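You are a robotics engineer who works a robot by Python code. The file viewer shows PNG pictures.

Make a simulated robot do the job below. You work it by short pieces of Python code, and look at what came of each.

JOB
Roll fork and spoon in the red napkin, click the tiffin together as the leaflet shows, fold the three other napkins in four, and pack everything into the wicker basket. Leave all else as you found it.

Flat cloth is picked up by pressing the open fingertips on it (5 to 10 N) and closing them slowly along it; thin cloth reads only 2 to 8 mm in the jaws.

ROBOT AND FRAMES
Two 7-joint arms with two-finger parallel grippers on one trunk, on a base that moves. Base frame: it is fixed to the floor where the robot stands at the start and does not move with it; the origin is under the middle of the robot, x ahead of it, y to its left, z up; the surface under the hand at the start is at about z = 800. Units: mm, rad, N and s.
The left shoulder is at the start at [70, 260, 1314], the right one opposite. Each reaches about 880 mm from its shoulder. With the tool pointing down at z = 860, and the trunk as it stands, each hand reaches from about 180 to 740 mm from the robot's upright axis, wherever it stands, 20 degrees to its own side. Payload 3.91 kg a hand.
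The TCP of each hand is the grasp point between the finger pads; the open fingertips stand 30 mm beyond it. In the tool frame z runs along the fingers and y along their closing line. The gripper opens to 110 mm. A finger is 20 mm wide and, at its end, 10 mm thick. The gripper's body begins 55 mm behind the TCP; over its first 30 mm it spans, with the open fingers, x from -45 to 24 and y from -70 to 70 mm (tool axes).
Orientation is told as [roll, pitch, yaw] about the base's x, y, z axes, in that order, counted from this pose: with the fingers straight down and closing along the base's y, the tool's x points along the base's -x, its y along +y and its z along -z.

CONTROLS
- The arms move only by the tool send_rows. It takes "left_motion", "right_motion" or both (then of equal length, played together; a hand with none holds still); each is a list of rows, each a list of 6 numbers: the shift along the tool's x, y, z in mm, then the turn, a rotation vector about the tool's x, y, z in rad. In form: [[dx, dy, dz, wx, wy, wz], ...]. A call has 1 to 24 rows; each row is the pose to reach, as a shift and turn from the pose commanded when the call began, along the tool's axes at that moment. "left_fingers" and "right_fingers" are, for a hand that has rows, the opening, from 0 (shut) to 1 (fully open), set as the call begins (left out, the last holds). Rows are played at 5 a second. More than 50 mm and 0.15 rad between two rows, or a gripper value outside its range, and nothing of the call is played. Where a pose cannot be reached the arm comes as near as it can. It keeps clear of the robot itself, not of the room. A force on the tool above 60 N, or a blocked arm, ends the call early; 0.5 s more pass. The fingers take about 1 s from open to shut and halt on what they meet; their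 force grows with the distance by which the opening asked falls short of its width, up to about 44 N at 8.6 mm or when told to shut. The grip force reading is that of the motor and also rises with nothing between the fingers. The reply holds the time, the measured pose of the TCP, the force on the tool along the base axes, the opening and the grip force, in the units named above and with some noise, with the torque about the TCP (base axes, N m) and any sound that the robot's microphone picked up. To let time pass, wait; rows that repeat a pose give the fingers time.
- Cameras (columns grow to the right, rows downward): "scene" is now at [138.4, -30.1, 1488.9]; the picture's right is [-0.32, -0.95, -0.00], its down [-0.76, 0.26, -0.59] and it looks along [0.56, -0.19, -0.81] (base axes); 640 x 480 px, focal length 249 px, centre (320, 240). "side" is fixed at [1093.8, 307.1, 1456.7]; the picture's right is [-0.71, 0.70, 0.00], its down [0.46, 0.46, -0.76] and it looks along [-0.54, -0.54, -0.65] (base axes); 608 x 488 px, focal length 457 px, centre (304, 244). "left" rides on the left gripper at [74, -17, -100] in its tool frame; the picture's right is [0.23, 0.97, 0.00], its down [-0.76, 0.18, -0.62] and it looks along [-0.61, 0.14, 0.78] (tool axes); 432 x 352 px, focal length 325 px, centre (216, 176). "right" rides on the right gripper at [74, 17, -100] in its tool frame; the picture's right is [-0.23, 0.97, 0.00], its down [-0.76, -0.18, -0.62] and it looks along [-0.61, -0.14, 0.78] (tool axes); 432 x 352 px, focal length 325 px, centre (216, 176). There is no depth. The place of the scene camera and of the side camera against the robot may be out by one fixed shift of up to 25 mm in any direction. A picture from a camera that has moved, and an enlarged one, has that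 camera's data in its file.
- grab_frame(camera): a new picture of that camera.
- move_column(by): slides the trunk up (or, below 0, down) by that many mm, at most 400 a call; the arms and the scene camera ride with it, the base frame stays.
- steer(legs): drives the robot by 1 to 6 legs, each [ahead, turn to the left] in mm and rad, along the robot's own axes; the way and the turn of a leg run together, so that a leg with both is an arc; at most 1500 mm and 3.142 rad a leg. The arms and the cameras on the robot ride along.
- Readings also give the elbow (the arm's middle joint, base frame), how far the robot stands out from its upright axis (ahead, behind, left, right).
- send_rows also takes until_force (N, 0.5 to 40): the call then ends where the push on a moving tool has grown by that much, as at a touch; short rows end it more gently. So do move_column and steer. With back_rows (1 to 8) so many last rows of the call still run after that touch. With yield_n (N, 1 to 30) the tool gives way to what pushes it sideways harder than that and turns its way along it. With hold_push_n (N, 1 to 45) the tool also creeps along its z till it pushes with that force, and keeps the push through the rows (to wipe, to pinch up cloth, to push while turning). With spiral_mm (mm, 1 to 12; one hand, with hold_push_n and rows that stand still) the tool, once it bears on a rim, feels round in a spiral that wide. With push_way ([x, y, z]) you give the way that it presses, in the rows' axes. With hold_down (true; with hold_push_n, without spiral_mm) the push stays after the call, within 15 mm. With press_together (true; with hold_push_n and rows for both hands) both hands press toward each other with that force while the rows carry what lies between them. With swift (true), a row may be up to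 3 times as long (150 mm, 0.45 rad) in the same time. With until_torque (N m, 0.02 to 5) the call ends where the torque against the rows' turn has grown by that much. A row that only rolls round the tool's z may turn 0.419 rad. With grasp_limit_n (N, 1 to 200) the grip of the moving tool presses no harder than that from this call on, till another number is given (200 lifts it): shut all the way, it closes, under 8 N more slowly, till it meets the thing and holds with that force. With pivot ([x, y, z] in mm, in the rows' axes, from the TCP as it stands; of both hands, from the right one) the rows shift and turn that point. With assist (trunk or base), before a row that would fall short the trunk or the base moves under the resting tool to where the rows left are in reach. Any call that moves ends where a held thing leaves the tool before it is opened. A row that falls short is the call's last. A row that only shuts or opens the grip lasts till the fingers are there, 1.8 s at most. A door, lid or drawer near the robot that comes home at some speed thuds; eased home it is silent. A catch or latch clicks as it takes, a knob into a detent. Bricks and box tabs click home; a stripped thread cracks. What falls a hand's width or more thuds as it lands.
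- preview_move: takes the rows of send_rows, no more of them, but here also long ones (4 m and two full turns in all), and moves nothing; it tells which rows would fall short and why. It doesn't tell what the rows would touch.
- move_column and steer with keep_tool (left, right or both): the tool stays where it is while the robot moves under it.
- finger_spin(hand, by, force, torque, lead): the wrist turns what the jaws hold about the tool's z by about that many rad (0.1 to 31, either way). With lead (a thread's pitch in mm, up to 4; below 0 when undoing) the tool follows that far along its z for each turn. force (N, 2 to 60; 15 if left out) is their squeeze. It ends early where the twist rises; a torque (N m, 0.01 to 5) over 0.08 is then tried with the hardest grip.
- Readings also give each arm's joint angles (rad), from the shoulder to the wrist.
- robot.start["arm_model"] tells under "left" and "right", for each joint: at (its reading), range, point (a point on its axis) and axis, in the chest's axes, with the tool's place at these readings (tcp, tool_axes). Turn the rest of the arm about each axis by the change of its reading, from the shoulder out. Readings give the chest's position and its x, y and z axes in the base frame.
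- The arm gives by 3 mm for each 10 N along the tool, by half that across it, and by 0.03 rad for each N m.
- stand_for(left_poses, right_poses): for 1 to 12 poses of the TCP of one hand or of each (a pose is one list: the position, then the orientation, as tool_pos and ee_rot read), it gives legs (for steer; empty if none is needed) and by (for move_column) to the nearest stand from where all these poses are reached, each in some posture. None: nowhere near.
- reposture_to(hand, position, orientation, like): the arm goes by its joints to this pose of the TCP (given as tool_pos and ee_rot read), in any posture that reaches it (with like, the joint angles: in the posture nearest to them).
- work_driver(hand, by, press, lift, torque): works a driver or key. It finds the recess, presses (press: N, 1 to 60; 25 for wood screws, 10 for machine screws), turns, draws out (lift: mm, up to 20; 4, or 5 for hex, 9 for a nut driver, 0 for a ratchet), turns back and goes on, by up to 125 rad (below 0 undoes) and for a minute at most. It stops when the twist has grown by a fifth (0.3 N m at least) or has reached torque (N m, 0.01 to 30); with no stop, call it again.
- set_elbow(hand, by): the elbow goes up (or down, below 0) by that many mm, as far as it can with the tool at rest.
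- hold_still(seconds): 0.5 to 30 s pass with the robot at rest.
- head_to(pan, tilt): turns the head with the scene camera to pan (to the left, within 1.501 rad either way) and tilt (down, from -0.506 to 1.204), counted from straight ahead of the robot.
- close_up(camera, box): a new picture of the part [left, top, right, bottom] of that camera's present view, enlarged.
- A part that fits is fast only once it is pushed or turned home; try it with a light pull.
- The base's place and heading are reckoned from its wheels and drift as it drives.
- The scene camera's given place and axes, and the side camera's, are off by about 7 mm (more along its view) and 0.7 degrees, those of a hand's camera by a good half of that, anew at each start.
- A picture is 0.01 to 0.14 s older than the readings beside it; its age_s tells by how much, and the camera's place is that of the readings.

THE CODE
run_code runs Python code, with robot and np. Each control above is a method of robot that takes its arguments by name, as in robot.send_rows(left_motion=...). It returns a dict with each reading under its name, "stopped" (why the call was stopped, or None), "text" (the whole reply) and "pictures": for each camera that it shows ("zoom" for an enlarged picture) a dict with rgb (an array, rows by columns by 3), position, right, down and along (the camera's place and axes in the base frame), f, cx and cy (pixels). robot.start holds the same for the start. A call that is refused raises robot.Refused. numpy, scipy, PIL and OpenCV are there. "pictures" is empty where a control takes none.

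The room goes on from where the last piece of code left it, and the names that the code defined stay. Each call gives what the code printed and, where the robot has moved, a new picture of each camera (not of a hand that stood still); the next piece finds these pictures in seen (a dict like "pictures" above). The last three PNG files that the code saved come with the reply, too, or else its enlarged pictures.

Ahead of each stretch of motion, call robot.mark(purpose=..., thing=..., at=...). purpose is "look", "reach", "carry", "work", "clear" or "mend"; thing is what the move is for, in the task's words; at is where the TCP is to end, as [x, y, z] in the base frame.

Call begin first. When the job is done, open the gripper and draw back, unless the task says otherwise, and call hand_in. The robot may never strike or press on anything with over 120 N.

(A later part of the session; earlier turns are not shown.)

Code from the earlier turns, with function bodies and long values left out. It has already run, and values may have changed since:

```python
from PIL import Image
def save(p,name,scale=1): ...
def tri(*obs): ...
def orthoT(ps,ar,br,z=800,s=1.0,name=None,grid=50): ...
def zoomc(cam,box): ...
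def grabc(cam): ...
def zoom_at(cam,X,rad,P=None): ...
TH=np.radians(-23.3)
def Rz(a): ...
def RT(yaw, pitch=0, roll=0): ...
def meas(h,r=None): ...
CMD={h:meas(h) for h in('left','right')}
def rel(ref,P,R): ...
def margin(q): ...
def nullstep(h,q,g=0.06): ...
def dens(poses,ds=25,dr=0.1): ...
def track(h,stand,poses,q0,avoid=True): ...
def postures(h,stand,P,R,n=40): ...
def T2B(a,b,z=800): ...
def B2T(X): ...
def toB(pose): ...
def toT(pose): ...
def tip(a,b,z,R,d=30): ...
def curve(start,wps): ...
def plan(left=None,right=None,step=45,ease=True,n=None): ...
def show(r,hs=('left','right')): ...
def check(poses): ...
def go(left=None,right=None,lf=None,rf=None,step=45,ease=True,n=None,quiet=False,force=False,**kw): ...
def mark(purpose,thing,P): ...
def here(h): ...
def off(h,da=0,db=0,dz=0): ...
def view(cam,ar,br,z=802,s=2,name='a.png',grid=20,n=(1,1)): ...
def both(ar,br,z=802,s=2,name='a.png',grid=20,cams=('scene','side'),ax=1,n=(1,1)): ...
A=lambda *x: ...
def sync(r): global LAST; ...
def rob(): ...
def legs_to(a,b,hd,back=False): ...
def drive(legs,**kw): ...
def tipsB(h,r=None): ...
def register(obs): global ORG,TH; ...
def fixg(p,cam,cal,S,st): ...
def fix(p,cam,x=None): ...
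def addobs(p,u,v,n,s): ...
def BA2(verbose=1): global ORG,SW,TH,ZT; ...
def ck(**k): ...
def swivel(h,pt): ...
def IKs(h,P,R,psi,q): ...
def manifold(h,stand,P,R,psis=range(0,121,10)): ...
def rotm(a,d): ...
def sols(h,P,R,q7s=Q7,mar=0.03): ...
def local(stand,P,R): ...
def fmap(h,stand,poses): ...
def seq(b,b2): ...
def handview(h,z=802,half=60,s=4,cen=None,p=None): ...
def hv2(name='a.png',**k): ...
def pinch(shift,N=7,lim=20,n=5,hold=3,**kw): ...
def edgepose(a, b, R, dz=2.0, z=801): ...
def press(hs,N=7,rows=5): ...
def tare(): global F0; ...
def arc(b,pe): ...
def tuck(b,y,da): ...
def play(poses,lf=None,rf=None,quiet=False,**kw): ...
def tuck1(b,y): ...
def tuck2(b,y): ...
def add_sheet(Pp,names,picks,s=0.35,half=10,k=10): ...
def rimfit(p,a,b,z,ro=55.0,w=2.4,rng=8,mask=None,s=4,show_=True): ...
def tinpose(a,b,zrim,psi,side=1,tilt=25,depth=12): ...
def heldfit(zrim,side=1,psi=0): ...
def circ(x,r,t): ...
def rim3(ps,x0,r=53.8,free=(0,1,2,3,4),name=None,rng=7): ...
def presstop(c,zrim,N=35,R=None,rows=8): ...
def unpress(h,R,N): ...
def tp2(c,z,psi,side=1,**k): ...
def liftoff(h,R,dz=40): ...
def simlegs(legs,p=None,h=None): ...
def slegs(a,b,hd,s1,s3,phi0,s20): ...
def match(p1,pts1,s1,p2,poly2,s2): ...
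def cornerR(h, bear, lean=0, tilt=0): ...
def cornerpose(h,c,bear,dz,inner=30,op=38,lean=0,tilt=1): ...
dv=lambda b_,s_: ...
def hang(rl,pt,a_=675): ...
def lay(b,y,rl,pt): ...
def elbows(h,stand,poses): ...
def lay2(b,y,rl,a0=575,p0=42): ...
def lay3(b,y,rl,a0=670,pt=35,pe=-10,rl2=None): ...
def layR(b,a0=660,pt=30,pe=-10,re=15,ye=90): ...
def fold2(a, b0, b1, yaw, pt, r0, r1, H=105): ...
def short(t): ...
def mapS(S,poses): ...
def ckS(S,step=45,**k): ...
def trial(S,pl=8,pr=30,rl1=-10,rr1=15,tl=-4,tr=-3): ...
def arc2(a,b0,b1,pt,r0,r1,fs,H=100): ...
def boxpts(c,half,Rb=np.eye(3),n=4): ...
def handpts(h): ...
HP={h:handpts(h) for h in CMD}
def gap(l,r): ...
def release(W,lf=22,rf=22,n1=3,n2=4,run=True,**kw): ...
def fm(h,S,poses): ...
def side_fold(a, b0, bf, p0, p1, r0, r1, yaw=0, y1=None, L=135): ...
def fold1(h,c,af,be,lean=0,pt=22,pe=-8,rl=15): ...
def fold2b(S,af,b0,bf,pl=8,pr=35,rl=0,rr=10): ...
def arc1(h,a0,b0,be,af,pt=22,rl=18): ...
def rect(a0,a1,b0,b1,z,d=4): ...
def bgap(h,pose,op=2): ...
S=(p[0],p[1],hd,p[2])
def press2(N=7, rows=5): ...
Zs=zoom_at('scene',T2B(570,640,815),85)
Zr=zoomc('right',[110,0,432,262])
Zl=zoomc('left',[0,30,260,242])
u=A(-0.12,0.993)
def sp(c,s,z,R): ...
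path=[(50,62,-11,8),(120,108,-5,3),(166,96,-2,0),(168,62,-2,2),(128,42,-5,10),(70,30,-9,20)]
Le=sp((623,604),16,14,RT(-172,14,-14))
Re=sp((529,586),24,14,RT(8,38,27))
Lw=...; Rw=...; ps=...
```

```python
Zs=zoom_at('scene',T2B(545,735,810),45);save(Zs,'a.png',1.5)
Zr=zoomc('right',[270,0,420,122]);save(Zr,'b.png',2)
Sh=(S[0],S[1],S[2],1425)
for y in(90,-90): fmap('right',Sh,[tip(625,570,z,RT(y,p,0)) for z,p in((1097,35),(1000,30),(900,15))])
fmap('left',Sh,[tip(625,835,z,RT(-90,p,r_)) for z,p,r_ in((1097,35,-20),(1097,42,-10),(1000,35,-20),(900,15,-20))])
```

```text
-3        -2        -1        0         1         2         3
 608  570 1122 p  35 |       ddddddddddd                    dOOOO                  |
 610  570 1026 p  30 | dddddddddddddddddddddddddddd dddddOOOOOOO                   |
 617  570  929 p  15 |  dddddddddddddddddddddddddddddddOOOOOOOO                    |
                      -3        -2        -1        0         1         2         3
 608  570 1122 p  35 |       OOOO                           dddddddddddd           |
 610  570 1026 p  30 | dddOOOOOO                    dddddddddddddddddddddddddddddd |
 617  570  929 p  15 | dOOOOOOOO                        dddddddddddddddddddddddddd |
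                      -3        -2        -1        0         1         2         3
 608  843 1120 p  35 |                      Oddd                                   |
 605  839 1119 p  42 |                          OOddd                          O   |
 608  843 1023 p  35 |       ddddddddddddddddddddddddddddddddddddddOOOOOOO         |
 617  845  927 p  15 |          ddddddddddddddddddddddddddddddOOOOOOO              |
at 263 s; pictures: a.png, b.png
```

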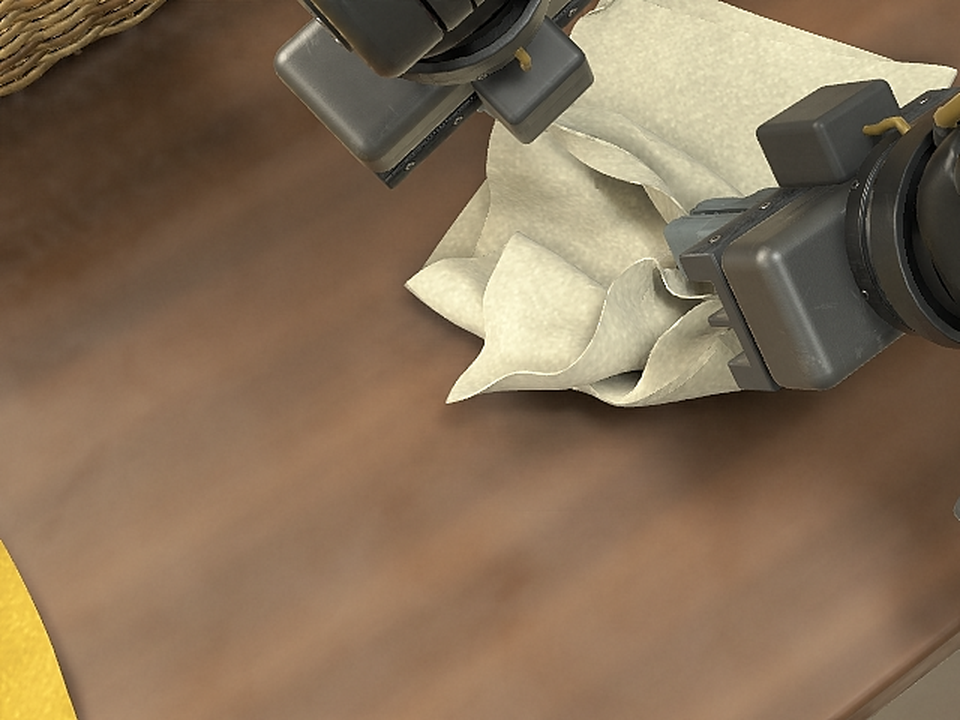

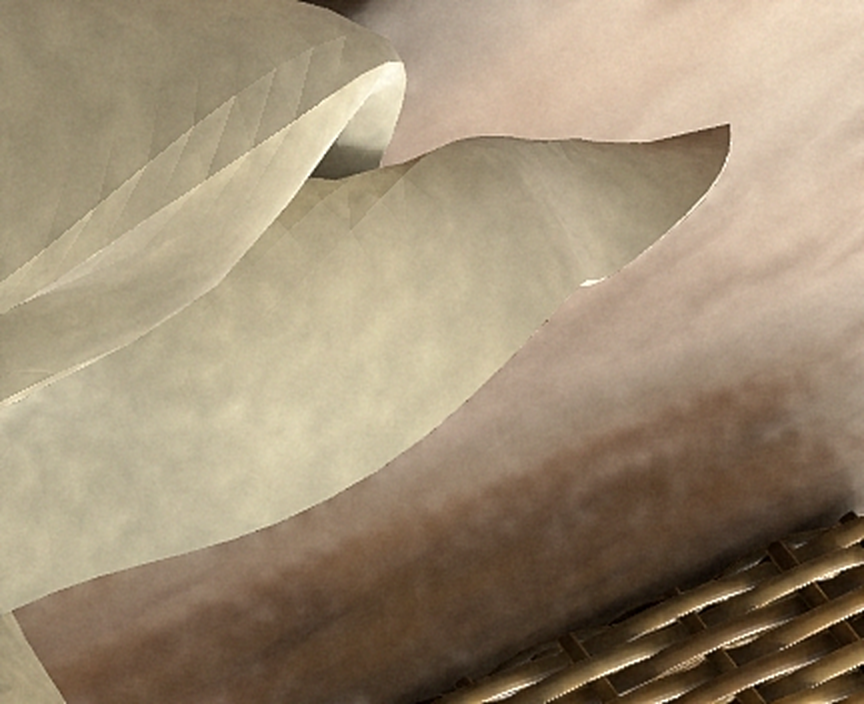

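```python
X,e=tri((Zs,447/1.5,404/1.5),(Zr,730/2,124/2));print(B2T(X),e)
def epi(Pa,uv,Pb,curve_pts):
    # best 3D point for pixel uv in Pa against a polyline in Pb
    C=np.array(curve_pts,float);best=None
    for i in range(len(C)-1):
        for t in np.linspace(0,1,20):
            q=C[i]*(1-t)+C[i+1]*t;X,e=tri((Pa,*uv),(Pb,*q))
            if best is None or e[0]<best[1]:best=(B2T(X).round(),e[0])
    return best
edge=np.array([(730,124),(722,175),(670,235),(600,283),(540,330),(450,415),(370,478),(270,530),(150,565),(10,610)])/2
for uv in[(470,393),(500,377),(540,373),(575,365),(597,330),(608,290)]: print(uv,epi(Zs,A(*uv)/1.5,Zr,edge))
```

```text
[534.6 752.6 820.6] [0.6, 0.6]
(470, 393) (array([530., 745., 827.]), 0.0)
(500, 377) (array([527., 735., 832.]), 0.0)
(540, 373) (array([518., 724., 837.]), 0.0)
(575, 365) (array([511., 714., 841.]), 0.0)
(597, 330) (array([516., 701., 844.]), 0.0)
(608, 290) (array([528., 690., 839.]), 0.0)
at 263 s; pictures: none, as the robot has not moved
```

```python
def Rlean(yaw,lean,tilt=0): return Rz(np.radians(yaw))@RT(0,lean,tilt)   # lean>0: hand leans to its camera side
for y,ln in((30,30),(0,30),(-120,-20),(-120,0),(-150,-20)):
    p_=edgepose(537,745,Rlean(y,ln),2);print(y,ln,'gap now',gap(here('left'),p_),'gap moved',gap(edgepose(650,620,RT(-172,8,-12),50),p_));fmap('right',S,[p_])
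def swap(y0,ln,y1):
    Lw=[tip(640,690,880,RT(-160,16,-10)),tip(660,735,950,RT(-135,24,-15)),tip(655,800,1020,RT(-108,32,-20)),tip(635,835,1092,RT(-90,36,-20))]
    f=lambda t:y0+(y1-y0)*t
    Rw=[tip(530,725,865,RT(f(.22),30,0)),tip(520,670,945,RT(f(.5),36,0)),tip(570,605,1020,RT(f(.78),36,0)),tip(635,575,1092,RT(y1,35,0))]
    return Lw,Rw
for y0,ln,y1 in((30,30,270),(-120,-20,90)):
  for Sx in(S,Sh):
    g=edgepose(537,745,Rlean(y0,ln),2);Lw,Rw=swap(y0,ln,y1)
    print(y0,Sx[3],ckS(Sx,left=[here('left')]+Lw,right=[g]+Rw),[gap(l,r) for l,r in zip(Lw,Rw)],fm('left',Sx,Lw),fm('right',Sx,Rw))
```

```text
30 30 gap now 5.8 gap moved 53.0
                      -3        -2        -1        0         1         2         3
 532  742  834 p  26 |                       dddddddddddddddddddOOOOOOOOOO         |
0 30 gap now 22.5 gap moved 76.2
                      -3        -2        -1        0         1         2         3
 531  745  834 p  30 |                        dddddddddddddddddddOOOOOOOOOOOOOOOOO |
-120 -20 gap now 1.7 gap moved 18.2
                      -3        -2        -1        0         1         2         3
 537  744  835 p  10 | dddddddOOOOOOOO                                 ddddddddddd |
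-120 0 gap now 0.8 gap moved 12.5
                      -3        -2        -1        0         1         2         3
 537  745  833 p   0 | ddddddddOOOOOOOO                            ddddddddddddddd |
-150 -20 gap now 1.4 gap moved 26.7
                      -3        -2        -1        0         1         2         3
 536  745  835 p  17 | ddddddddddddOOOOOOOOO                              dddddddd |
30 1384.3 OK [11.7, 53.1, 132.8, 140.5] 9951 9744
30 1425 OK [11.7, 53.1, 132.8, 140.5] 9992 9966
-120 1384.3 OK [10.0, 60.2, 139.5, 191.3] 9951 9744
-120 1425 OK [10.0, 60.2, 139.5, 191.3] 9992 9976
at 263 s; pictures: scene, side
```

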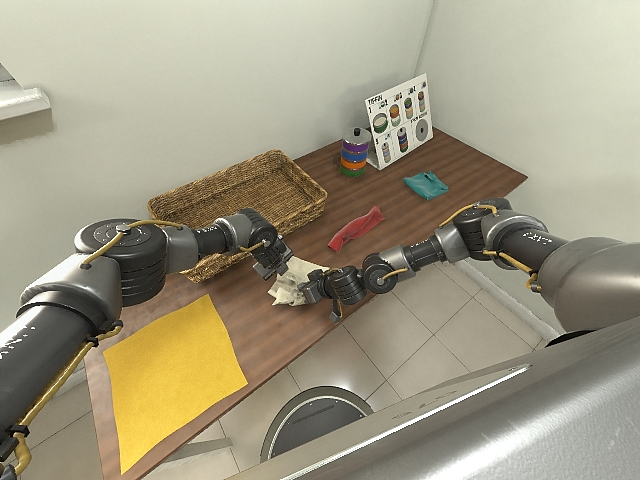

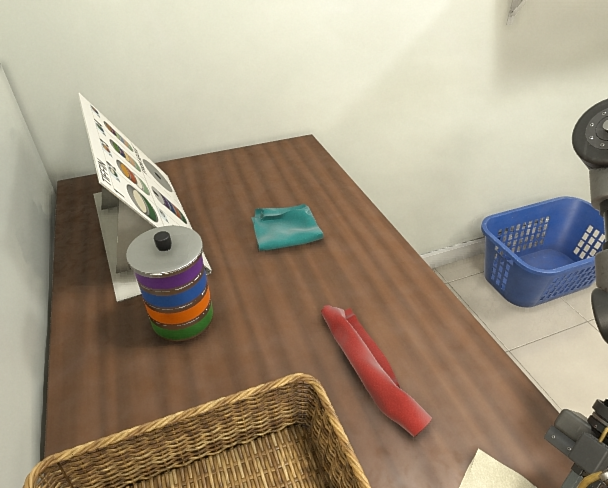

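```python
Rg=Rlean(0,20,-1)
pR,R_=here('right');pL,RL_=here('left')
W=dict(left=[(pL,RL_),edgepose(630,662,RT(-172,12,-10),42),edgepose(648,650,RT(-172,10,-12),50)],
       right=[(pR-3*R_[:,2],R_),(pR-30*R_[:,2]+A(0,0,22),R_),tip(520,705,882,RT(3,28,8)),edgepose(528,748,Rg,62)])
mark('mend','white napkin',W['right'][-1][0])
r=release(W,lf=0,rf=38,n1=2,n2=8,run=False)
ps=plan(**{h:w[:1] for h,w in W.items()},n=2);c0=dict(CMD)
for h in W: CMD[h]=ps[h][-1]
p2=plan(**{h:w[1:] for h,w in W.items()},n=8);CMD.update(c0)
for h in ps: ps[h]+=p2[h]
if short(check(ps))=='OK': r=play(ps,rf=38)
Zs=zoom_at('scene',T2B(560,700,810),90);save(Zs,'a.png',1.5)
Zr=grabc('right');save(Zr,'b.png',2.5)
```

```text
OK [50.8, 51.6, 61.3, 59.9, 61.4, 59.6, 54.8, 48.1, 42.8, 48.5]
left T [653.1 658.4 880.5] zdir [0.18, -0.2, -0.96] open 2.0 grip 22.1 F [-0.1 -0.2  0.1] q [1.22, -0.16, -1.98, 0.77, -0.84, -0.12, -0.11] elb [ 533.  906. 1248.]
right T [527.6 748.6 894.8] zdir [0.34, -0.01, -0.94] open 37.8 grip 0.1 F [-0.2  0.1 -0.2] q [1.04, 0.04, -1.68, 1.5, -1.2, -0.83, 2.58] elb [ 389.  517. 1189.]
t 266.4 chest z 1384.5 stopped None ["left joints allow a turn about the tool's z of: [1.222, -4.887]", "right joints allow a turn about the tool's z of: [3.316, -6.109]"]
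at 266 s; pictures: scene, right, left, side, a.png, b.png
```

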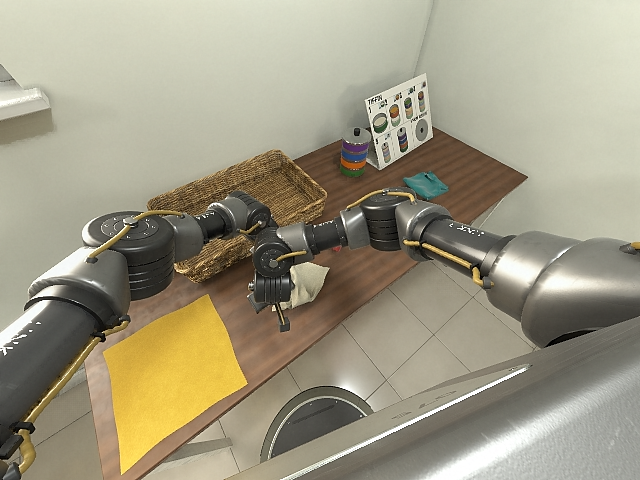

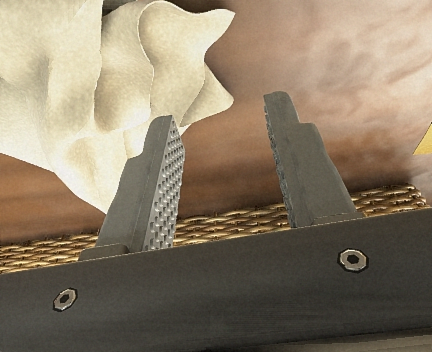

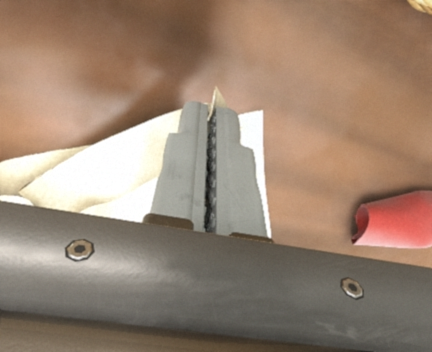

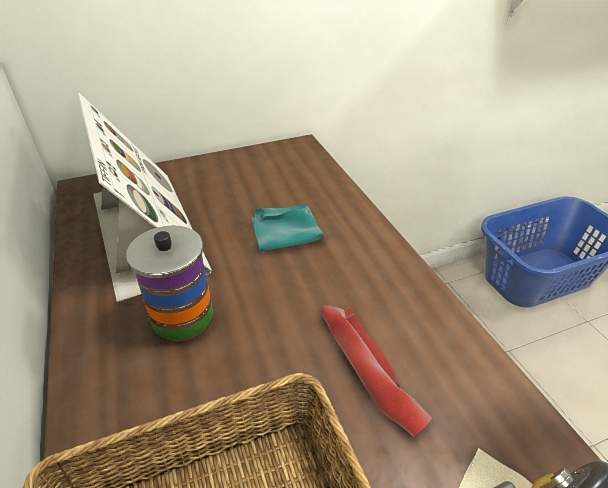

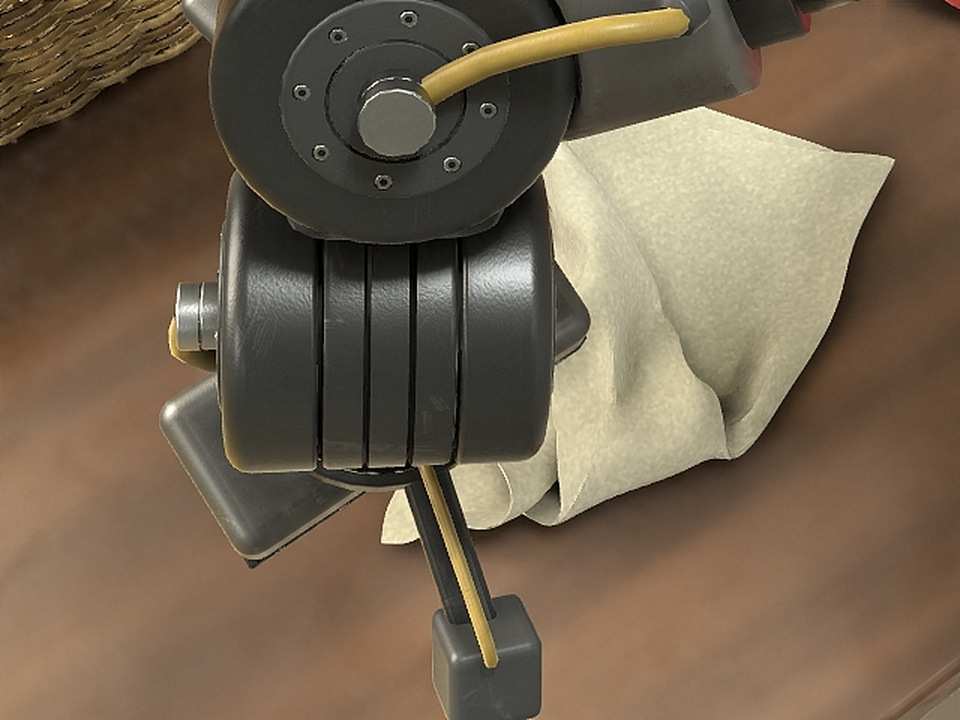

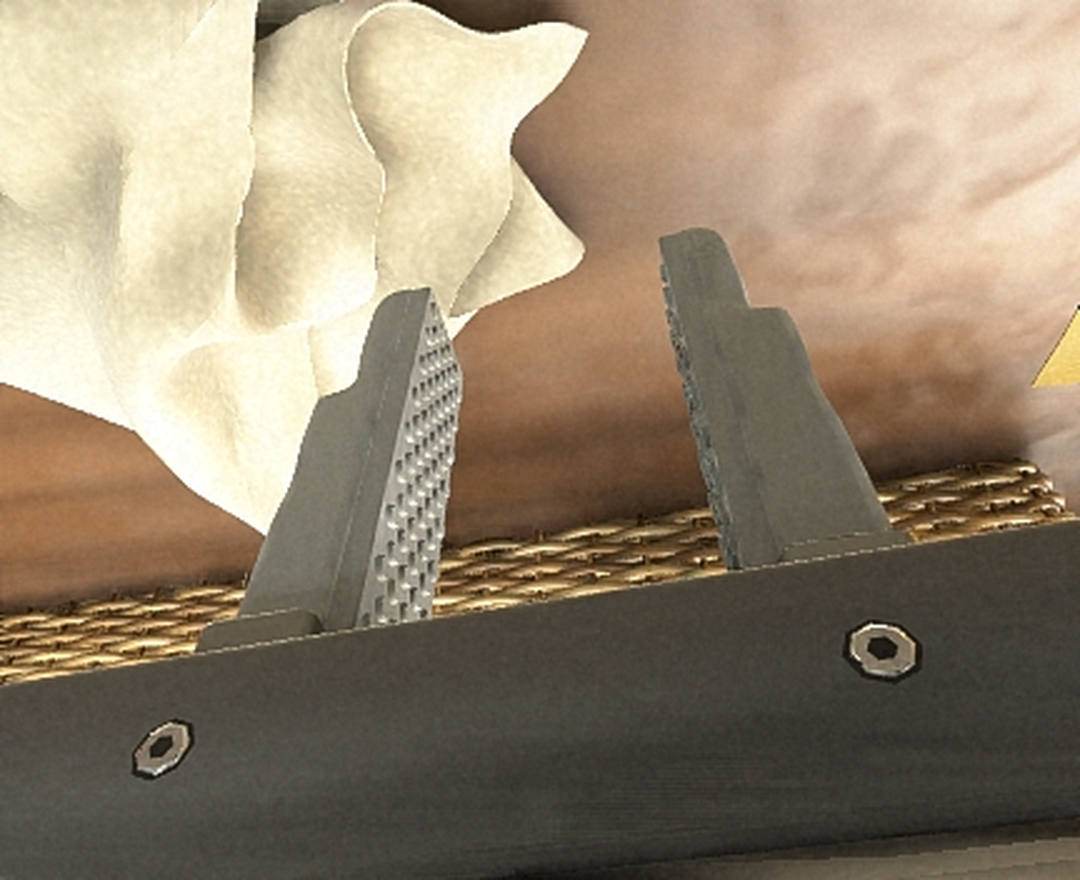

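```python
X,e=tri((Zs,381/1.5,544/1.5),(Zr,588/2.5,35/2.5));print(B2T(X),e)
print(match(Zs,[(410,541),(480,529),(508,510),(500,470)],1.5,Zr,[(588,35),(555,21),(500,33),(450,18),(400,2),(365,15),(345,55),(352,110),(380,160),(384,210),(375,280)],2.5).round(1))
orthoT(Zr,(490,610),(660,790),818,6,'a.png',10)
```

```text
[522.9 762.1 812.1] [0.1, 0.1]
[[516.4 754.  815.7   0.1]
 [501.9 734.  825.3   0. ]
 [507.6 722.  812.5   0.9]
 [565.7 701.7 703.2   0. ]]
at 266 s; pictures: a.png
```

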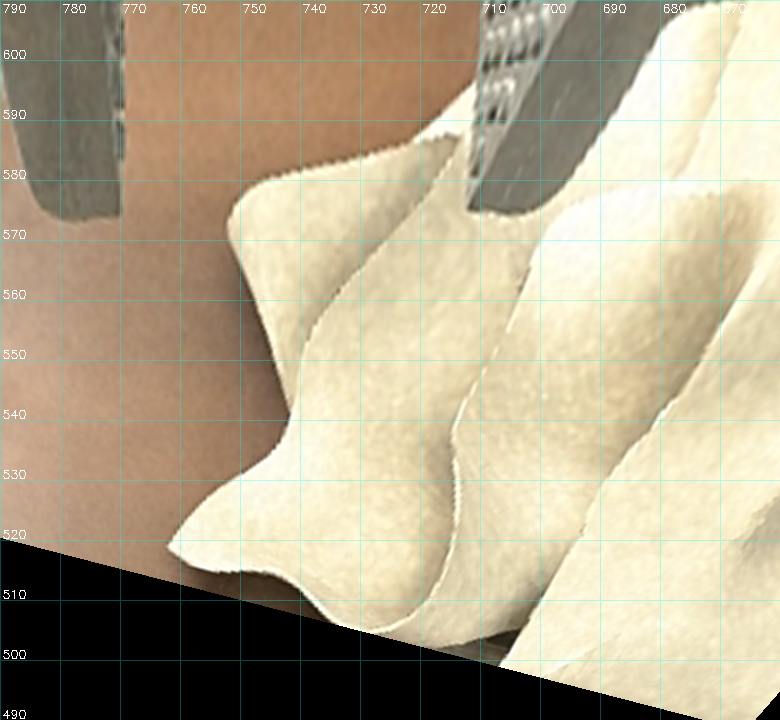

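```python
tare();Rg=Rlean(0,15,-1)
Rw=[edgepose(514,759,Rg,32),edgepose(514,759,Rg,2)]
mark('mend','white napkin',Rw[-1][0])
print(gap(here('left'),Rw[-1]),gap(here('left'),Rw[0]))
r=go(right=Rw,step=20,quiet=True)
r,pw=press(['right'],7)
Image.fromarray(handview('right',z=803,half=50,s=6)).save('a.png');save(zoomc('right',[110,20,330,199]),'b.png',2)
```

```text
65.6 60.2
right T [515.4 759.7 832.3] zdir [0.26, -0.02, -0.97] open 37.8 grip 0.4 F [-1.8 -0.4  8.2] q [0.95, -0.01, -1.73, 1.3, -1.05, -0.77, 2.4] elb [ 374.  542. 1160.]
t 269.5 chest z 1384.5 stopped None ["right joints allow a turn about the tool's z of: [2.793, -5.934]"]
{'right': [-0.24, -0.01, -0.06]}
at 270 s; pictures: scene, right, side, a.png, b.png
```

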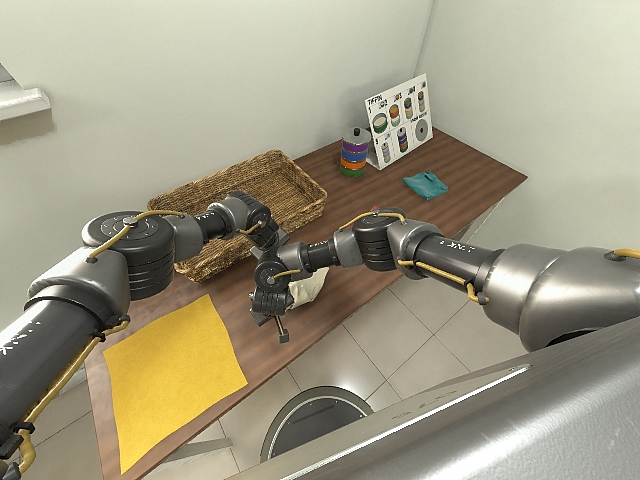

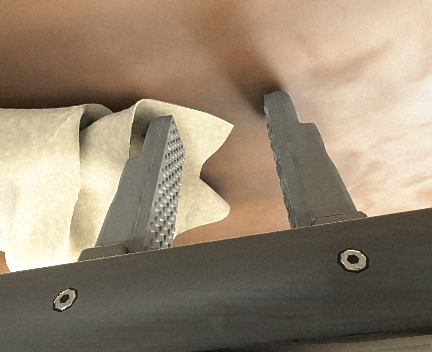

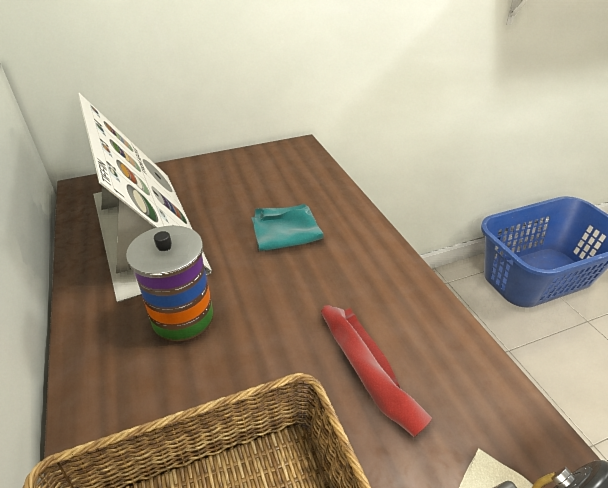

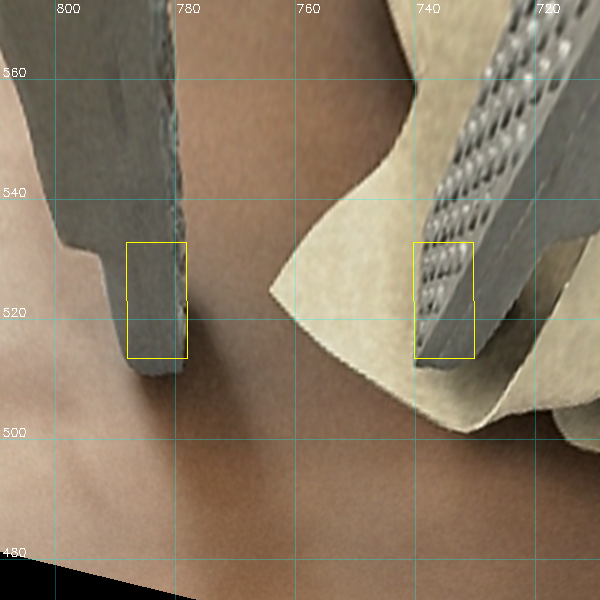

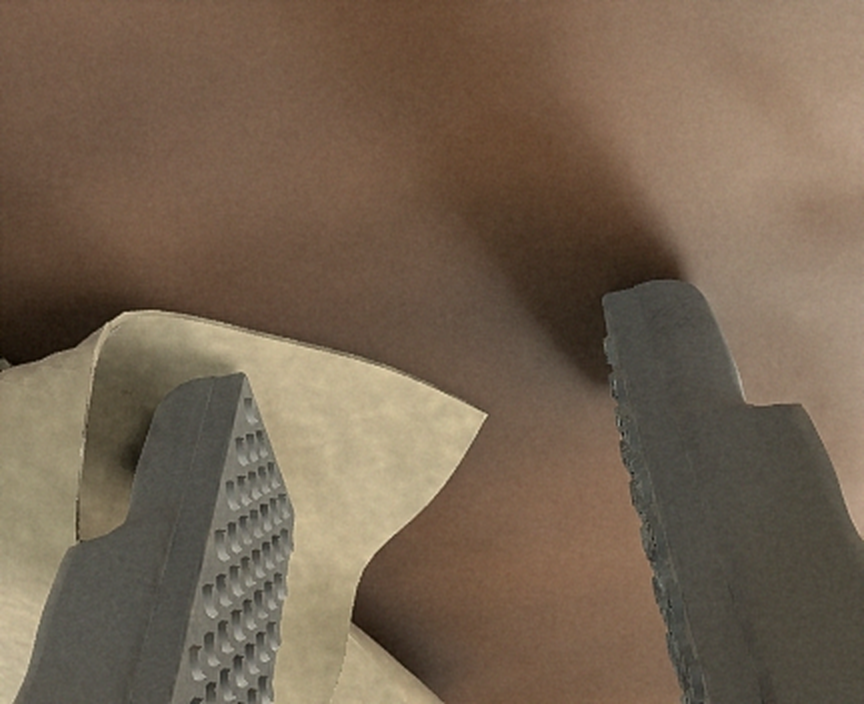

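```python
r=pinch({'right':(0,-18)},7,lim=30,n=6,hold=2,push_way=pw)
save(zoomc('right',[110,20,330,199]),'b.png',2)
CMD['right']=(meas('right')[0],Rz(TH)@Rg)
Lw=[tip(672,668,895,RT(-165,14,-10)),tip(690,725,960,RT(-140,22,-15)),tip(675,790,1025,RT(-112,30,-20)),tip(635,835,1092,RT(-90,36,-20))]
Rw=[tip(520,738,860,RT(50,24,0)),tip(500,690,945,RT(125,34,0)),tip(545,615,1022,RT(200,36,0)),tip(635,578,1092,RT(270,35,0))]
ps=plan(left=Lw,right=Rw);print(len(ps['left']),short(check(ps)))
print([gap(l,r) for l,r in zip(ps['left'],ps['right'])][::2]);print([round(float(np.linalg.norm((l[0]+30*l[1][:,2])-(r[0]+30*r[1][:,2])))) for l,r in zip(ps['left'],ps['right'])][::2]);print([bgap('left',toT(x)) for x in ps['left']][::2])
```

```text
right T [515.4 741.2 832.8] zdir [0.26, -0.02, -0.97] open 0.0 grip 30.8 F [-0.9 -0.9  8.8] q [0.95, 0.04, -1.72, 1.33, -1.04, -0.77, 2.39] elb [ 371.  524. 1161.]
t 271.3 chest z 1384.5 stopped None ["right joints allow a turn about the tool's z of: [2.967, -5.934]"]
35 r:17, 18, 19,  joint 5, 7 at its end (1 is  11.0
[67.0, 68.0, 63.7, 62.6, 68.1, 73.4, 82.2, 90.7, 89.6, 90.3, 96.5, 108.5, 125.5, 144.4, 147.0, 140.6, 137.2, 137.7]
[170, 175, 178, 180, 182, 187, 193, 196, 195, 194, 197, 203, 213, 224, 231, 238, 247, 257]
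[62, 47, 40, 39, 43, 49, 57, 66, 76, 86, 96, 106, 118, 132, 148, 167, 187, 203]
at 272 s; pictures: scene, right, side, b.png
```

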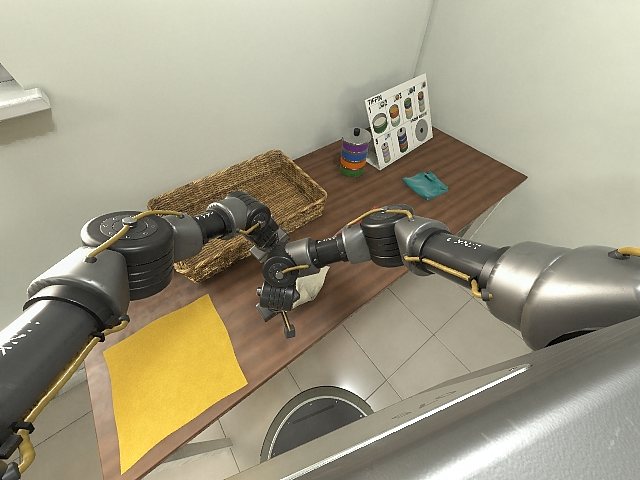

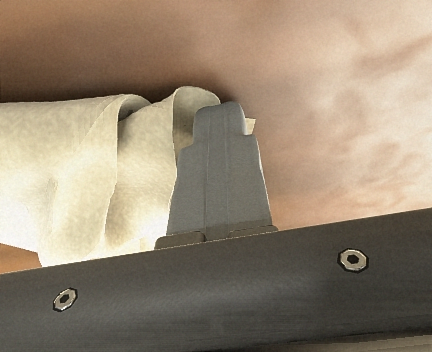

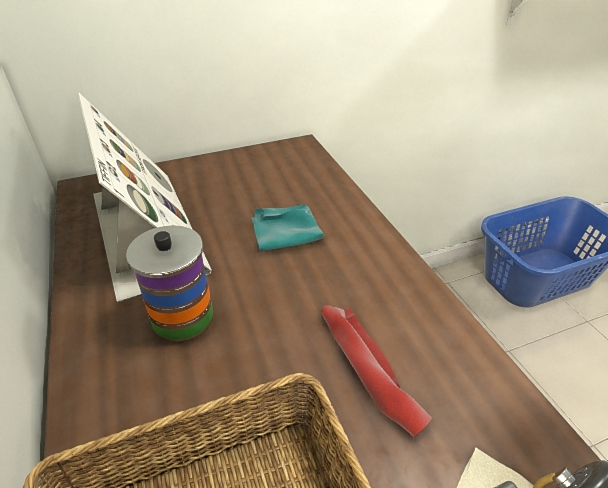

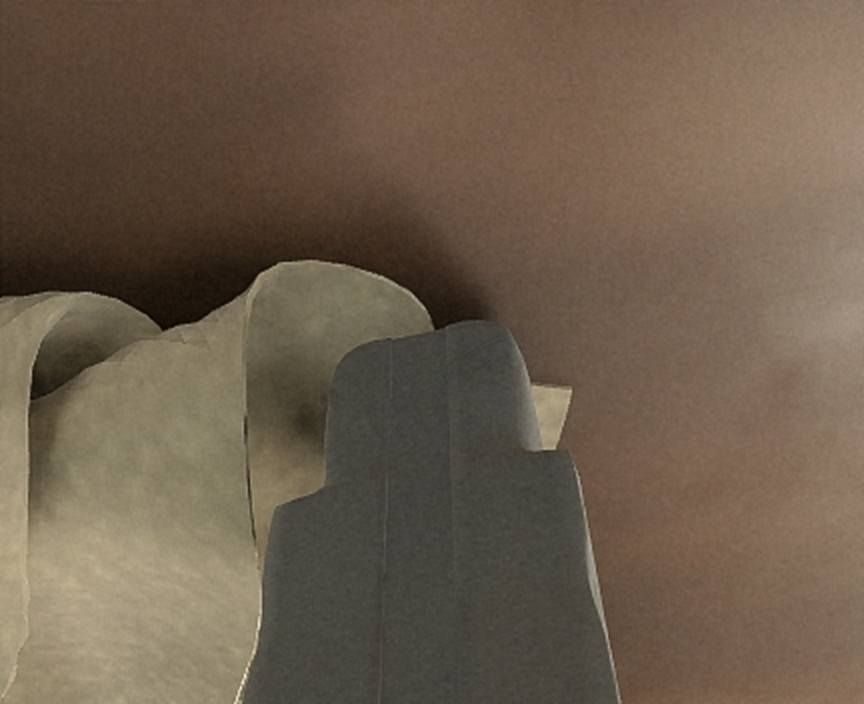

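```python
mark('mend','white napkin',(518,757,845))
liftoff('right',Rg,14)
Rg=Rlean(0,2,-3.5)
Rw=[edgepose(512,755,Rg,14)];print(gap(here('left'),Rw[0]))
r=go(right=Rw,rf=38,n=4,grasp_limit_n=200)
Image.fromarray(handview('right',z=805,half=50,s=6)).save('a.png');save(zoomc('right',[110,0,330,179]),'b.png',2)
```

```text
38.1
right T [521.2 757.4 845.3] zdir [0.03, -0.06, -1.0] open 38.0 grip 0.0 F [-0.2  0.2 -0.4] q [0.52, -0.2, -0.61, 1.03, -1.32, -1.49, 1.62] elb [ 296.  626. 1077.]
t 274.6 chest z 1384.4 stopped None ["right joints allow a turn about the tool's z of: [0.0, -0.524]"]
at 275 s; pictures: scene, right, side, a.png, b.png
```

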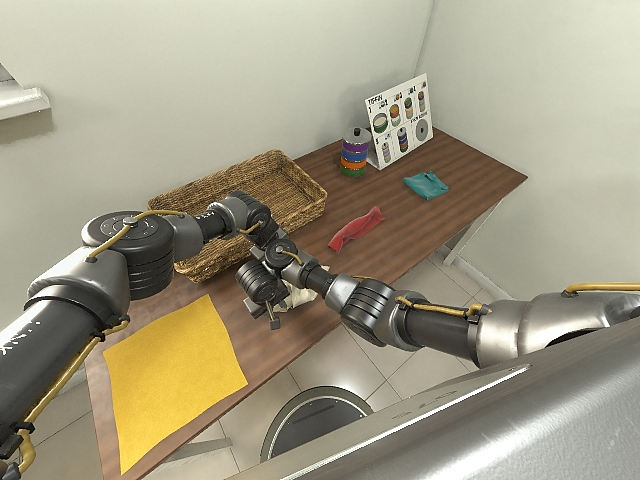

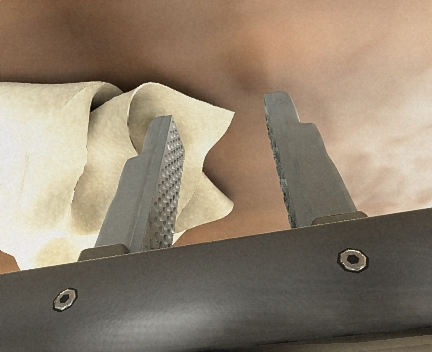

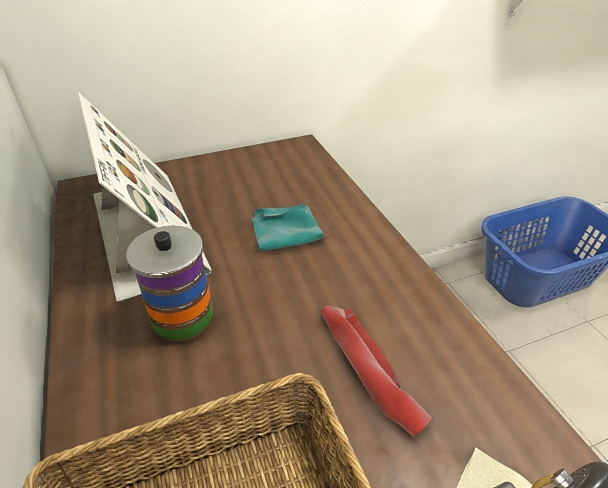

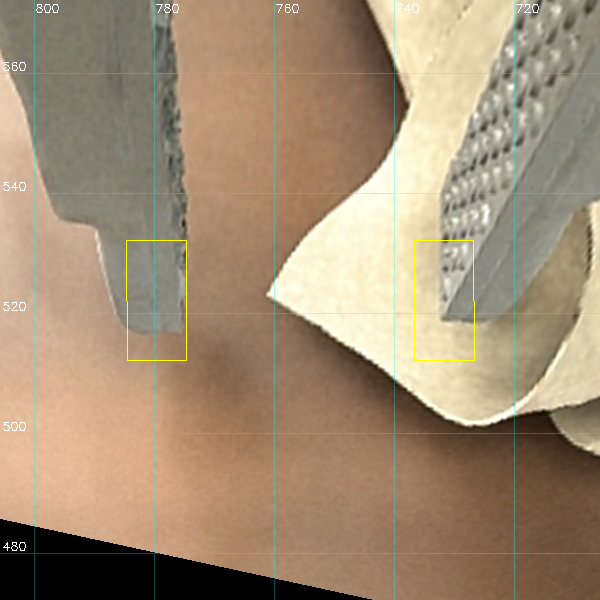

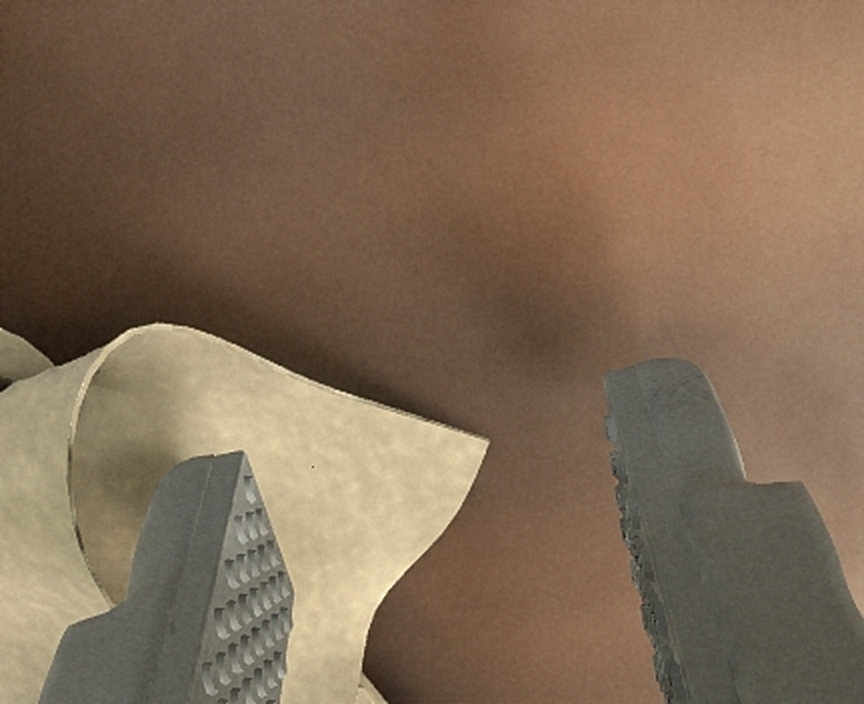

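```python
tare()
Rw=[edgepose(514,754,Rg,2)]
r=go(right=Rw,step=20,quiet=True)
r,pw=press(['right'],8)
save(zoomc('right',[110,0,330,179]),'b.png',2)
```

```text
right T [523.3 755.5 831.8] zdir [0.04, -0.05, -1.0] open 37.8 grip 0.1 F [-3.  -1.4  8.8] q [0.54, -0.17, -0.7, 1.0, -1.21, -1.4, 1.57] elb [ 300.  615. 1079.]
t 276.4 chest z 1384.5 stopped None ["right joints allow a turn about the tool's z of: [0.524, -1.047]"]
{'right': [0.12, 0.08, 0.05]}
at 276 s; pictures: scene, right, side, b.png
```

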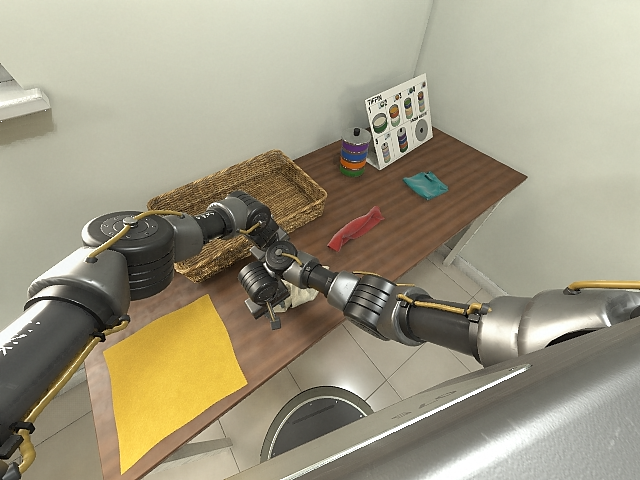

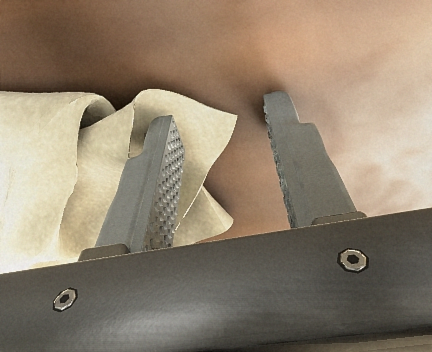

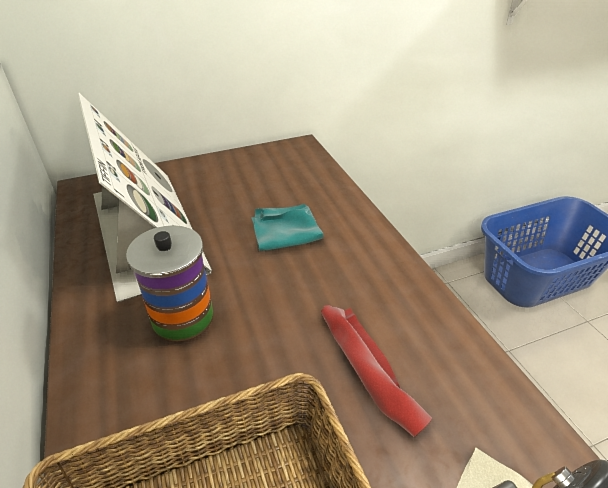

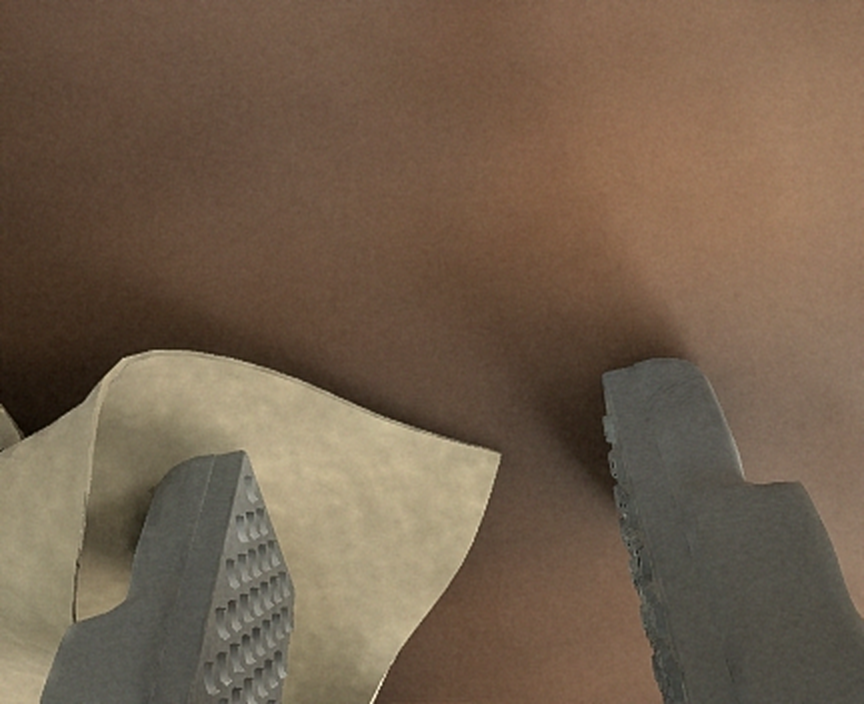

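```python
r=pinch({'right':(0,-18)},8,lim=30,n=6,hold=2,push_way=pw)
save(zoomc('right',[110,20,330,199]),'b.png',2)
CMD['right']=(meas('right')[0],Rz(TH)@Rg)
def swap(zr=(862,945,1022),ar=(515,510,565),y1=270,p=(18,34,38,35)):
    Lw=[tip(672,668,895,RT(-165,14,-10)),tip(695,725,960,RT(-140,22,-15)),tip(680,790,1025,RT(-112,30,-20)),tip(640,835,1092,RT(-90,36,-20))]
    Rw=[tip(ar[0],732,zr[0],RT(y1*.17,p[0],0)),tip(ar[1],685,zr[1],RT(y1*.46,p[1],0)),tip(ar[2],612,zr[2],RT(y1*.74,p[2],0)),tip(640,578,1092,RT(y1,p[3],0))]
    return Lw,Rw
for k in[{},dict(ar=(515,525,590)),dict(ar=(515,525,590),p=(24,38,42,38)),dict(ar=(515,525,590),p=(24,30,32,32))]:
    Lw,Rw=swap(**k);ps=plan(left=Lw,right=Rw);print(k,len(ps['left']),short(check(ps)),min(gap(l,r) for l,r in zip(ps['left'],ps['right'])))
```

```text
right T [523.8 737.8 831.2] zdir [0.03, -0.06, -1.0] open 1.6 grip 44.2 F [-1.2  1.6  8.6] q [0.54, -0.14, -0.66, 1.02, -1.24, -1.41, 1.57] elb [ 297.  607. 1077.]
t 278.3 chest z 1384.5 stopped None ["right joints allow a turn about the tool's z of: [0.873, -1.222]"]
{} 35 r:15, 17, 18,  the arm would meet the robot 8.0 41.9
{'ar': (515, 525, 590)} 35 r:15, 17, 18,  the arm would meet the robot 4.0 42.2
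{'ar': (515, 525, 590), 'p': (24, 38, 42, 38)} 36 r:17, 18, 19,  joint 5, 7 at its end (1 is  5.0 43.4
{'ar': (515, 525, 590), 'p': (24, 30, 32, 32)} 35 r:17, 18, 19,  joint 5, 7 at its end (1 is  10.0 43.7
at 278 s; pictures: scene, right, side, b.png
```

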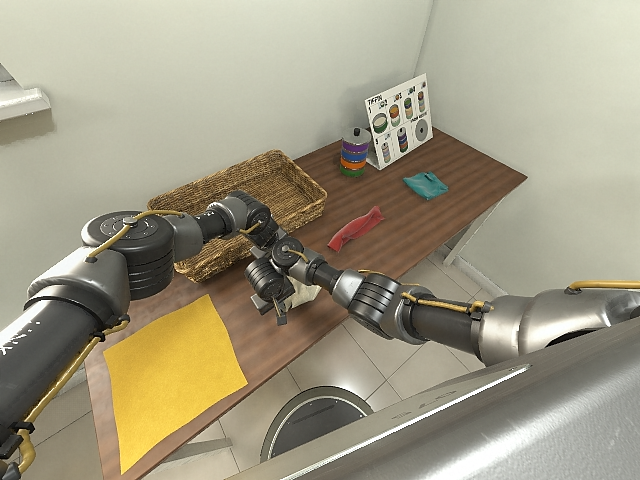

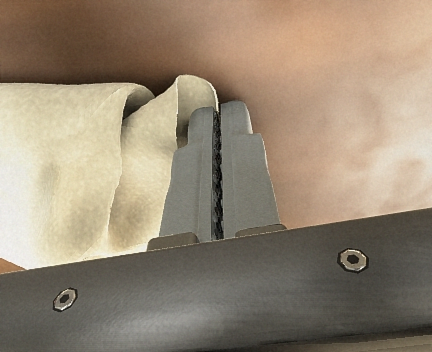

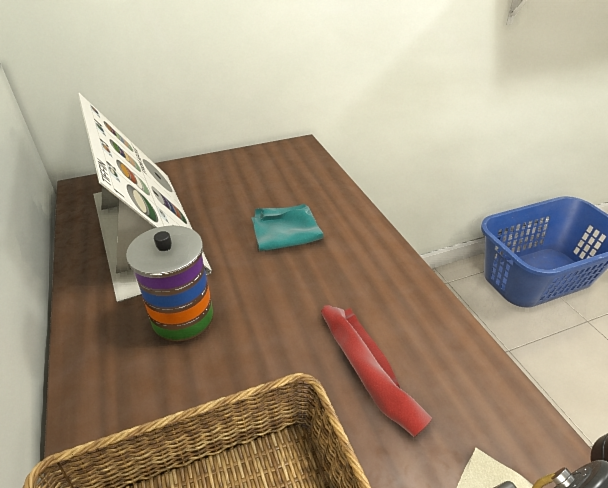

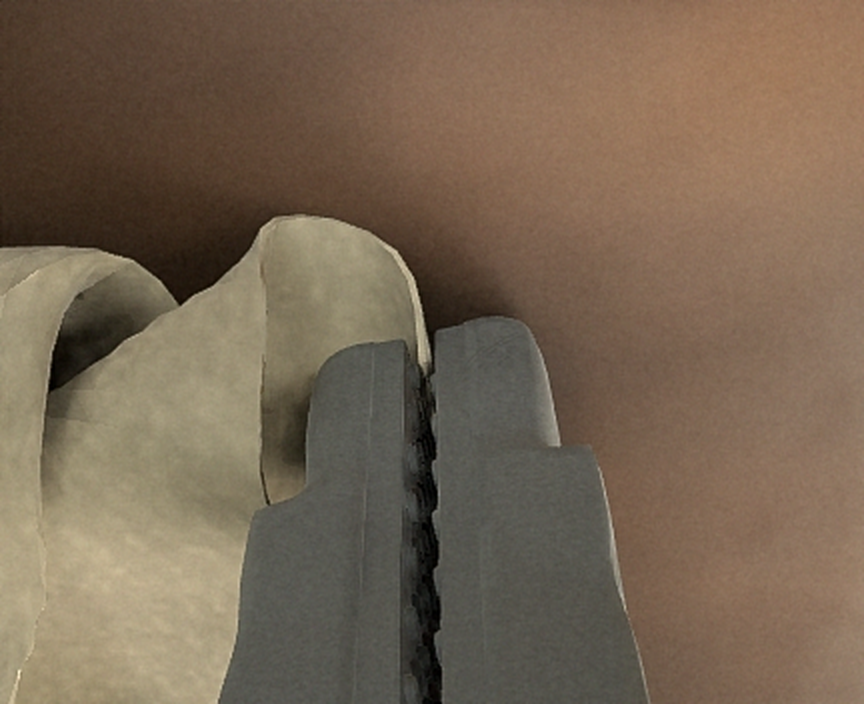

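```python
def swap(R1,R2,R3,R4,ar=(510,520,590)):
    Lw=[tip(672,668,895,RT(-165,14,-10)),tip(695,725,960,RT(-140,22,-15)),tip(680,790,1025,RT(-112,30,-20)),tip(640,835,1092,RT(-90,36,-20))]
    Rw=[tip(ar[0],728,852,RT(*R1)),tip(ar[1],680,935,RT(*R2)),tip(ar[2],612,1018,RT(*R3)),tip(640,578,1092,RT(*R4))]
    return Lw,Rw
for k in[((30,35,10),(115,38,15),(195,38,10),(270,35,0)),((30,35,20),(115,35,25),(195,35,20),(270,35,10)),((60,25,15),(135,30,20),(205,35,15),(270,35,0)),((20,45,0),(110,45,0),(190,42,0),(270,38,0)),((45,18,25),(125,25,30),(200,30,25),(270,32,15))]:
    Lw,Rw=swap(*k);ps=plan(left=Lw,right=Rw);print(k,len(ps['left']),short(check(ps)),min(gap(l,r) for l,r in zip(ps['left'],ps['right'])))
```

```text
((30, 35, 10), (115, 38, 15), (195, 38, 10), (270, 35, 0)) 37 r:17, 18, 19,  joint 5, 7 at its end (1 is  9.0 46.5
((30, 35, 20), (115, 35, 25), (195, 35, 20), (270, 35, 10)) 38 r:17, 18, 19,  joint 5, 7 at its end (1 is  9.0 45.3
((60, 25, 15), (135, 30, 20), (205, 35, 15), (270, 35, 0)) 36 r:16, 17, 18,  joint 5, 7 at its end (1 is  12.0 44.7
((20, 45, 0), (110, 45, 0), (190, 42, 0), (270, 38, 0)) 38 r:17, 18, 19,  joint 5, 7 at its end (1 is  10.0 49.5
((45, 18, 25), (125, 25, 30), (200, 30, 25), (270, 32, 15)) 36 r:17, 18, 19,  joint 5, 7 at its end (1 is  5.0 42.5
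at 278 s; pictures: scene, side
```

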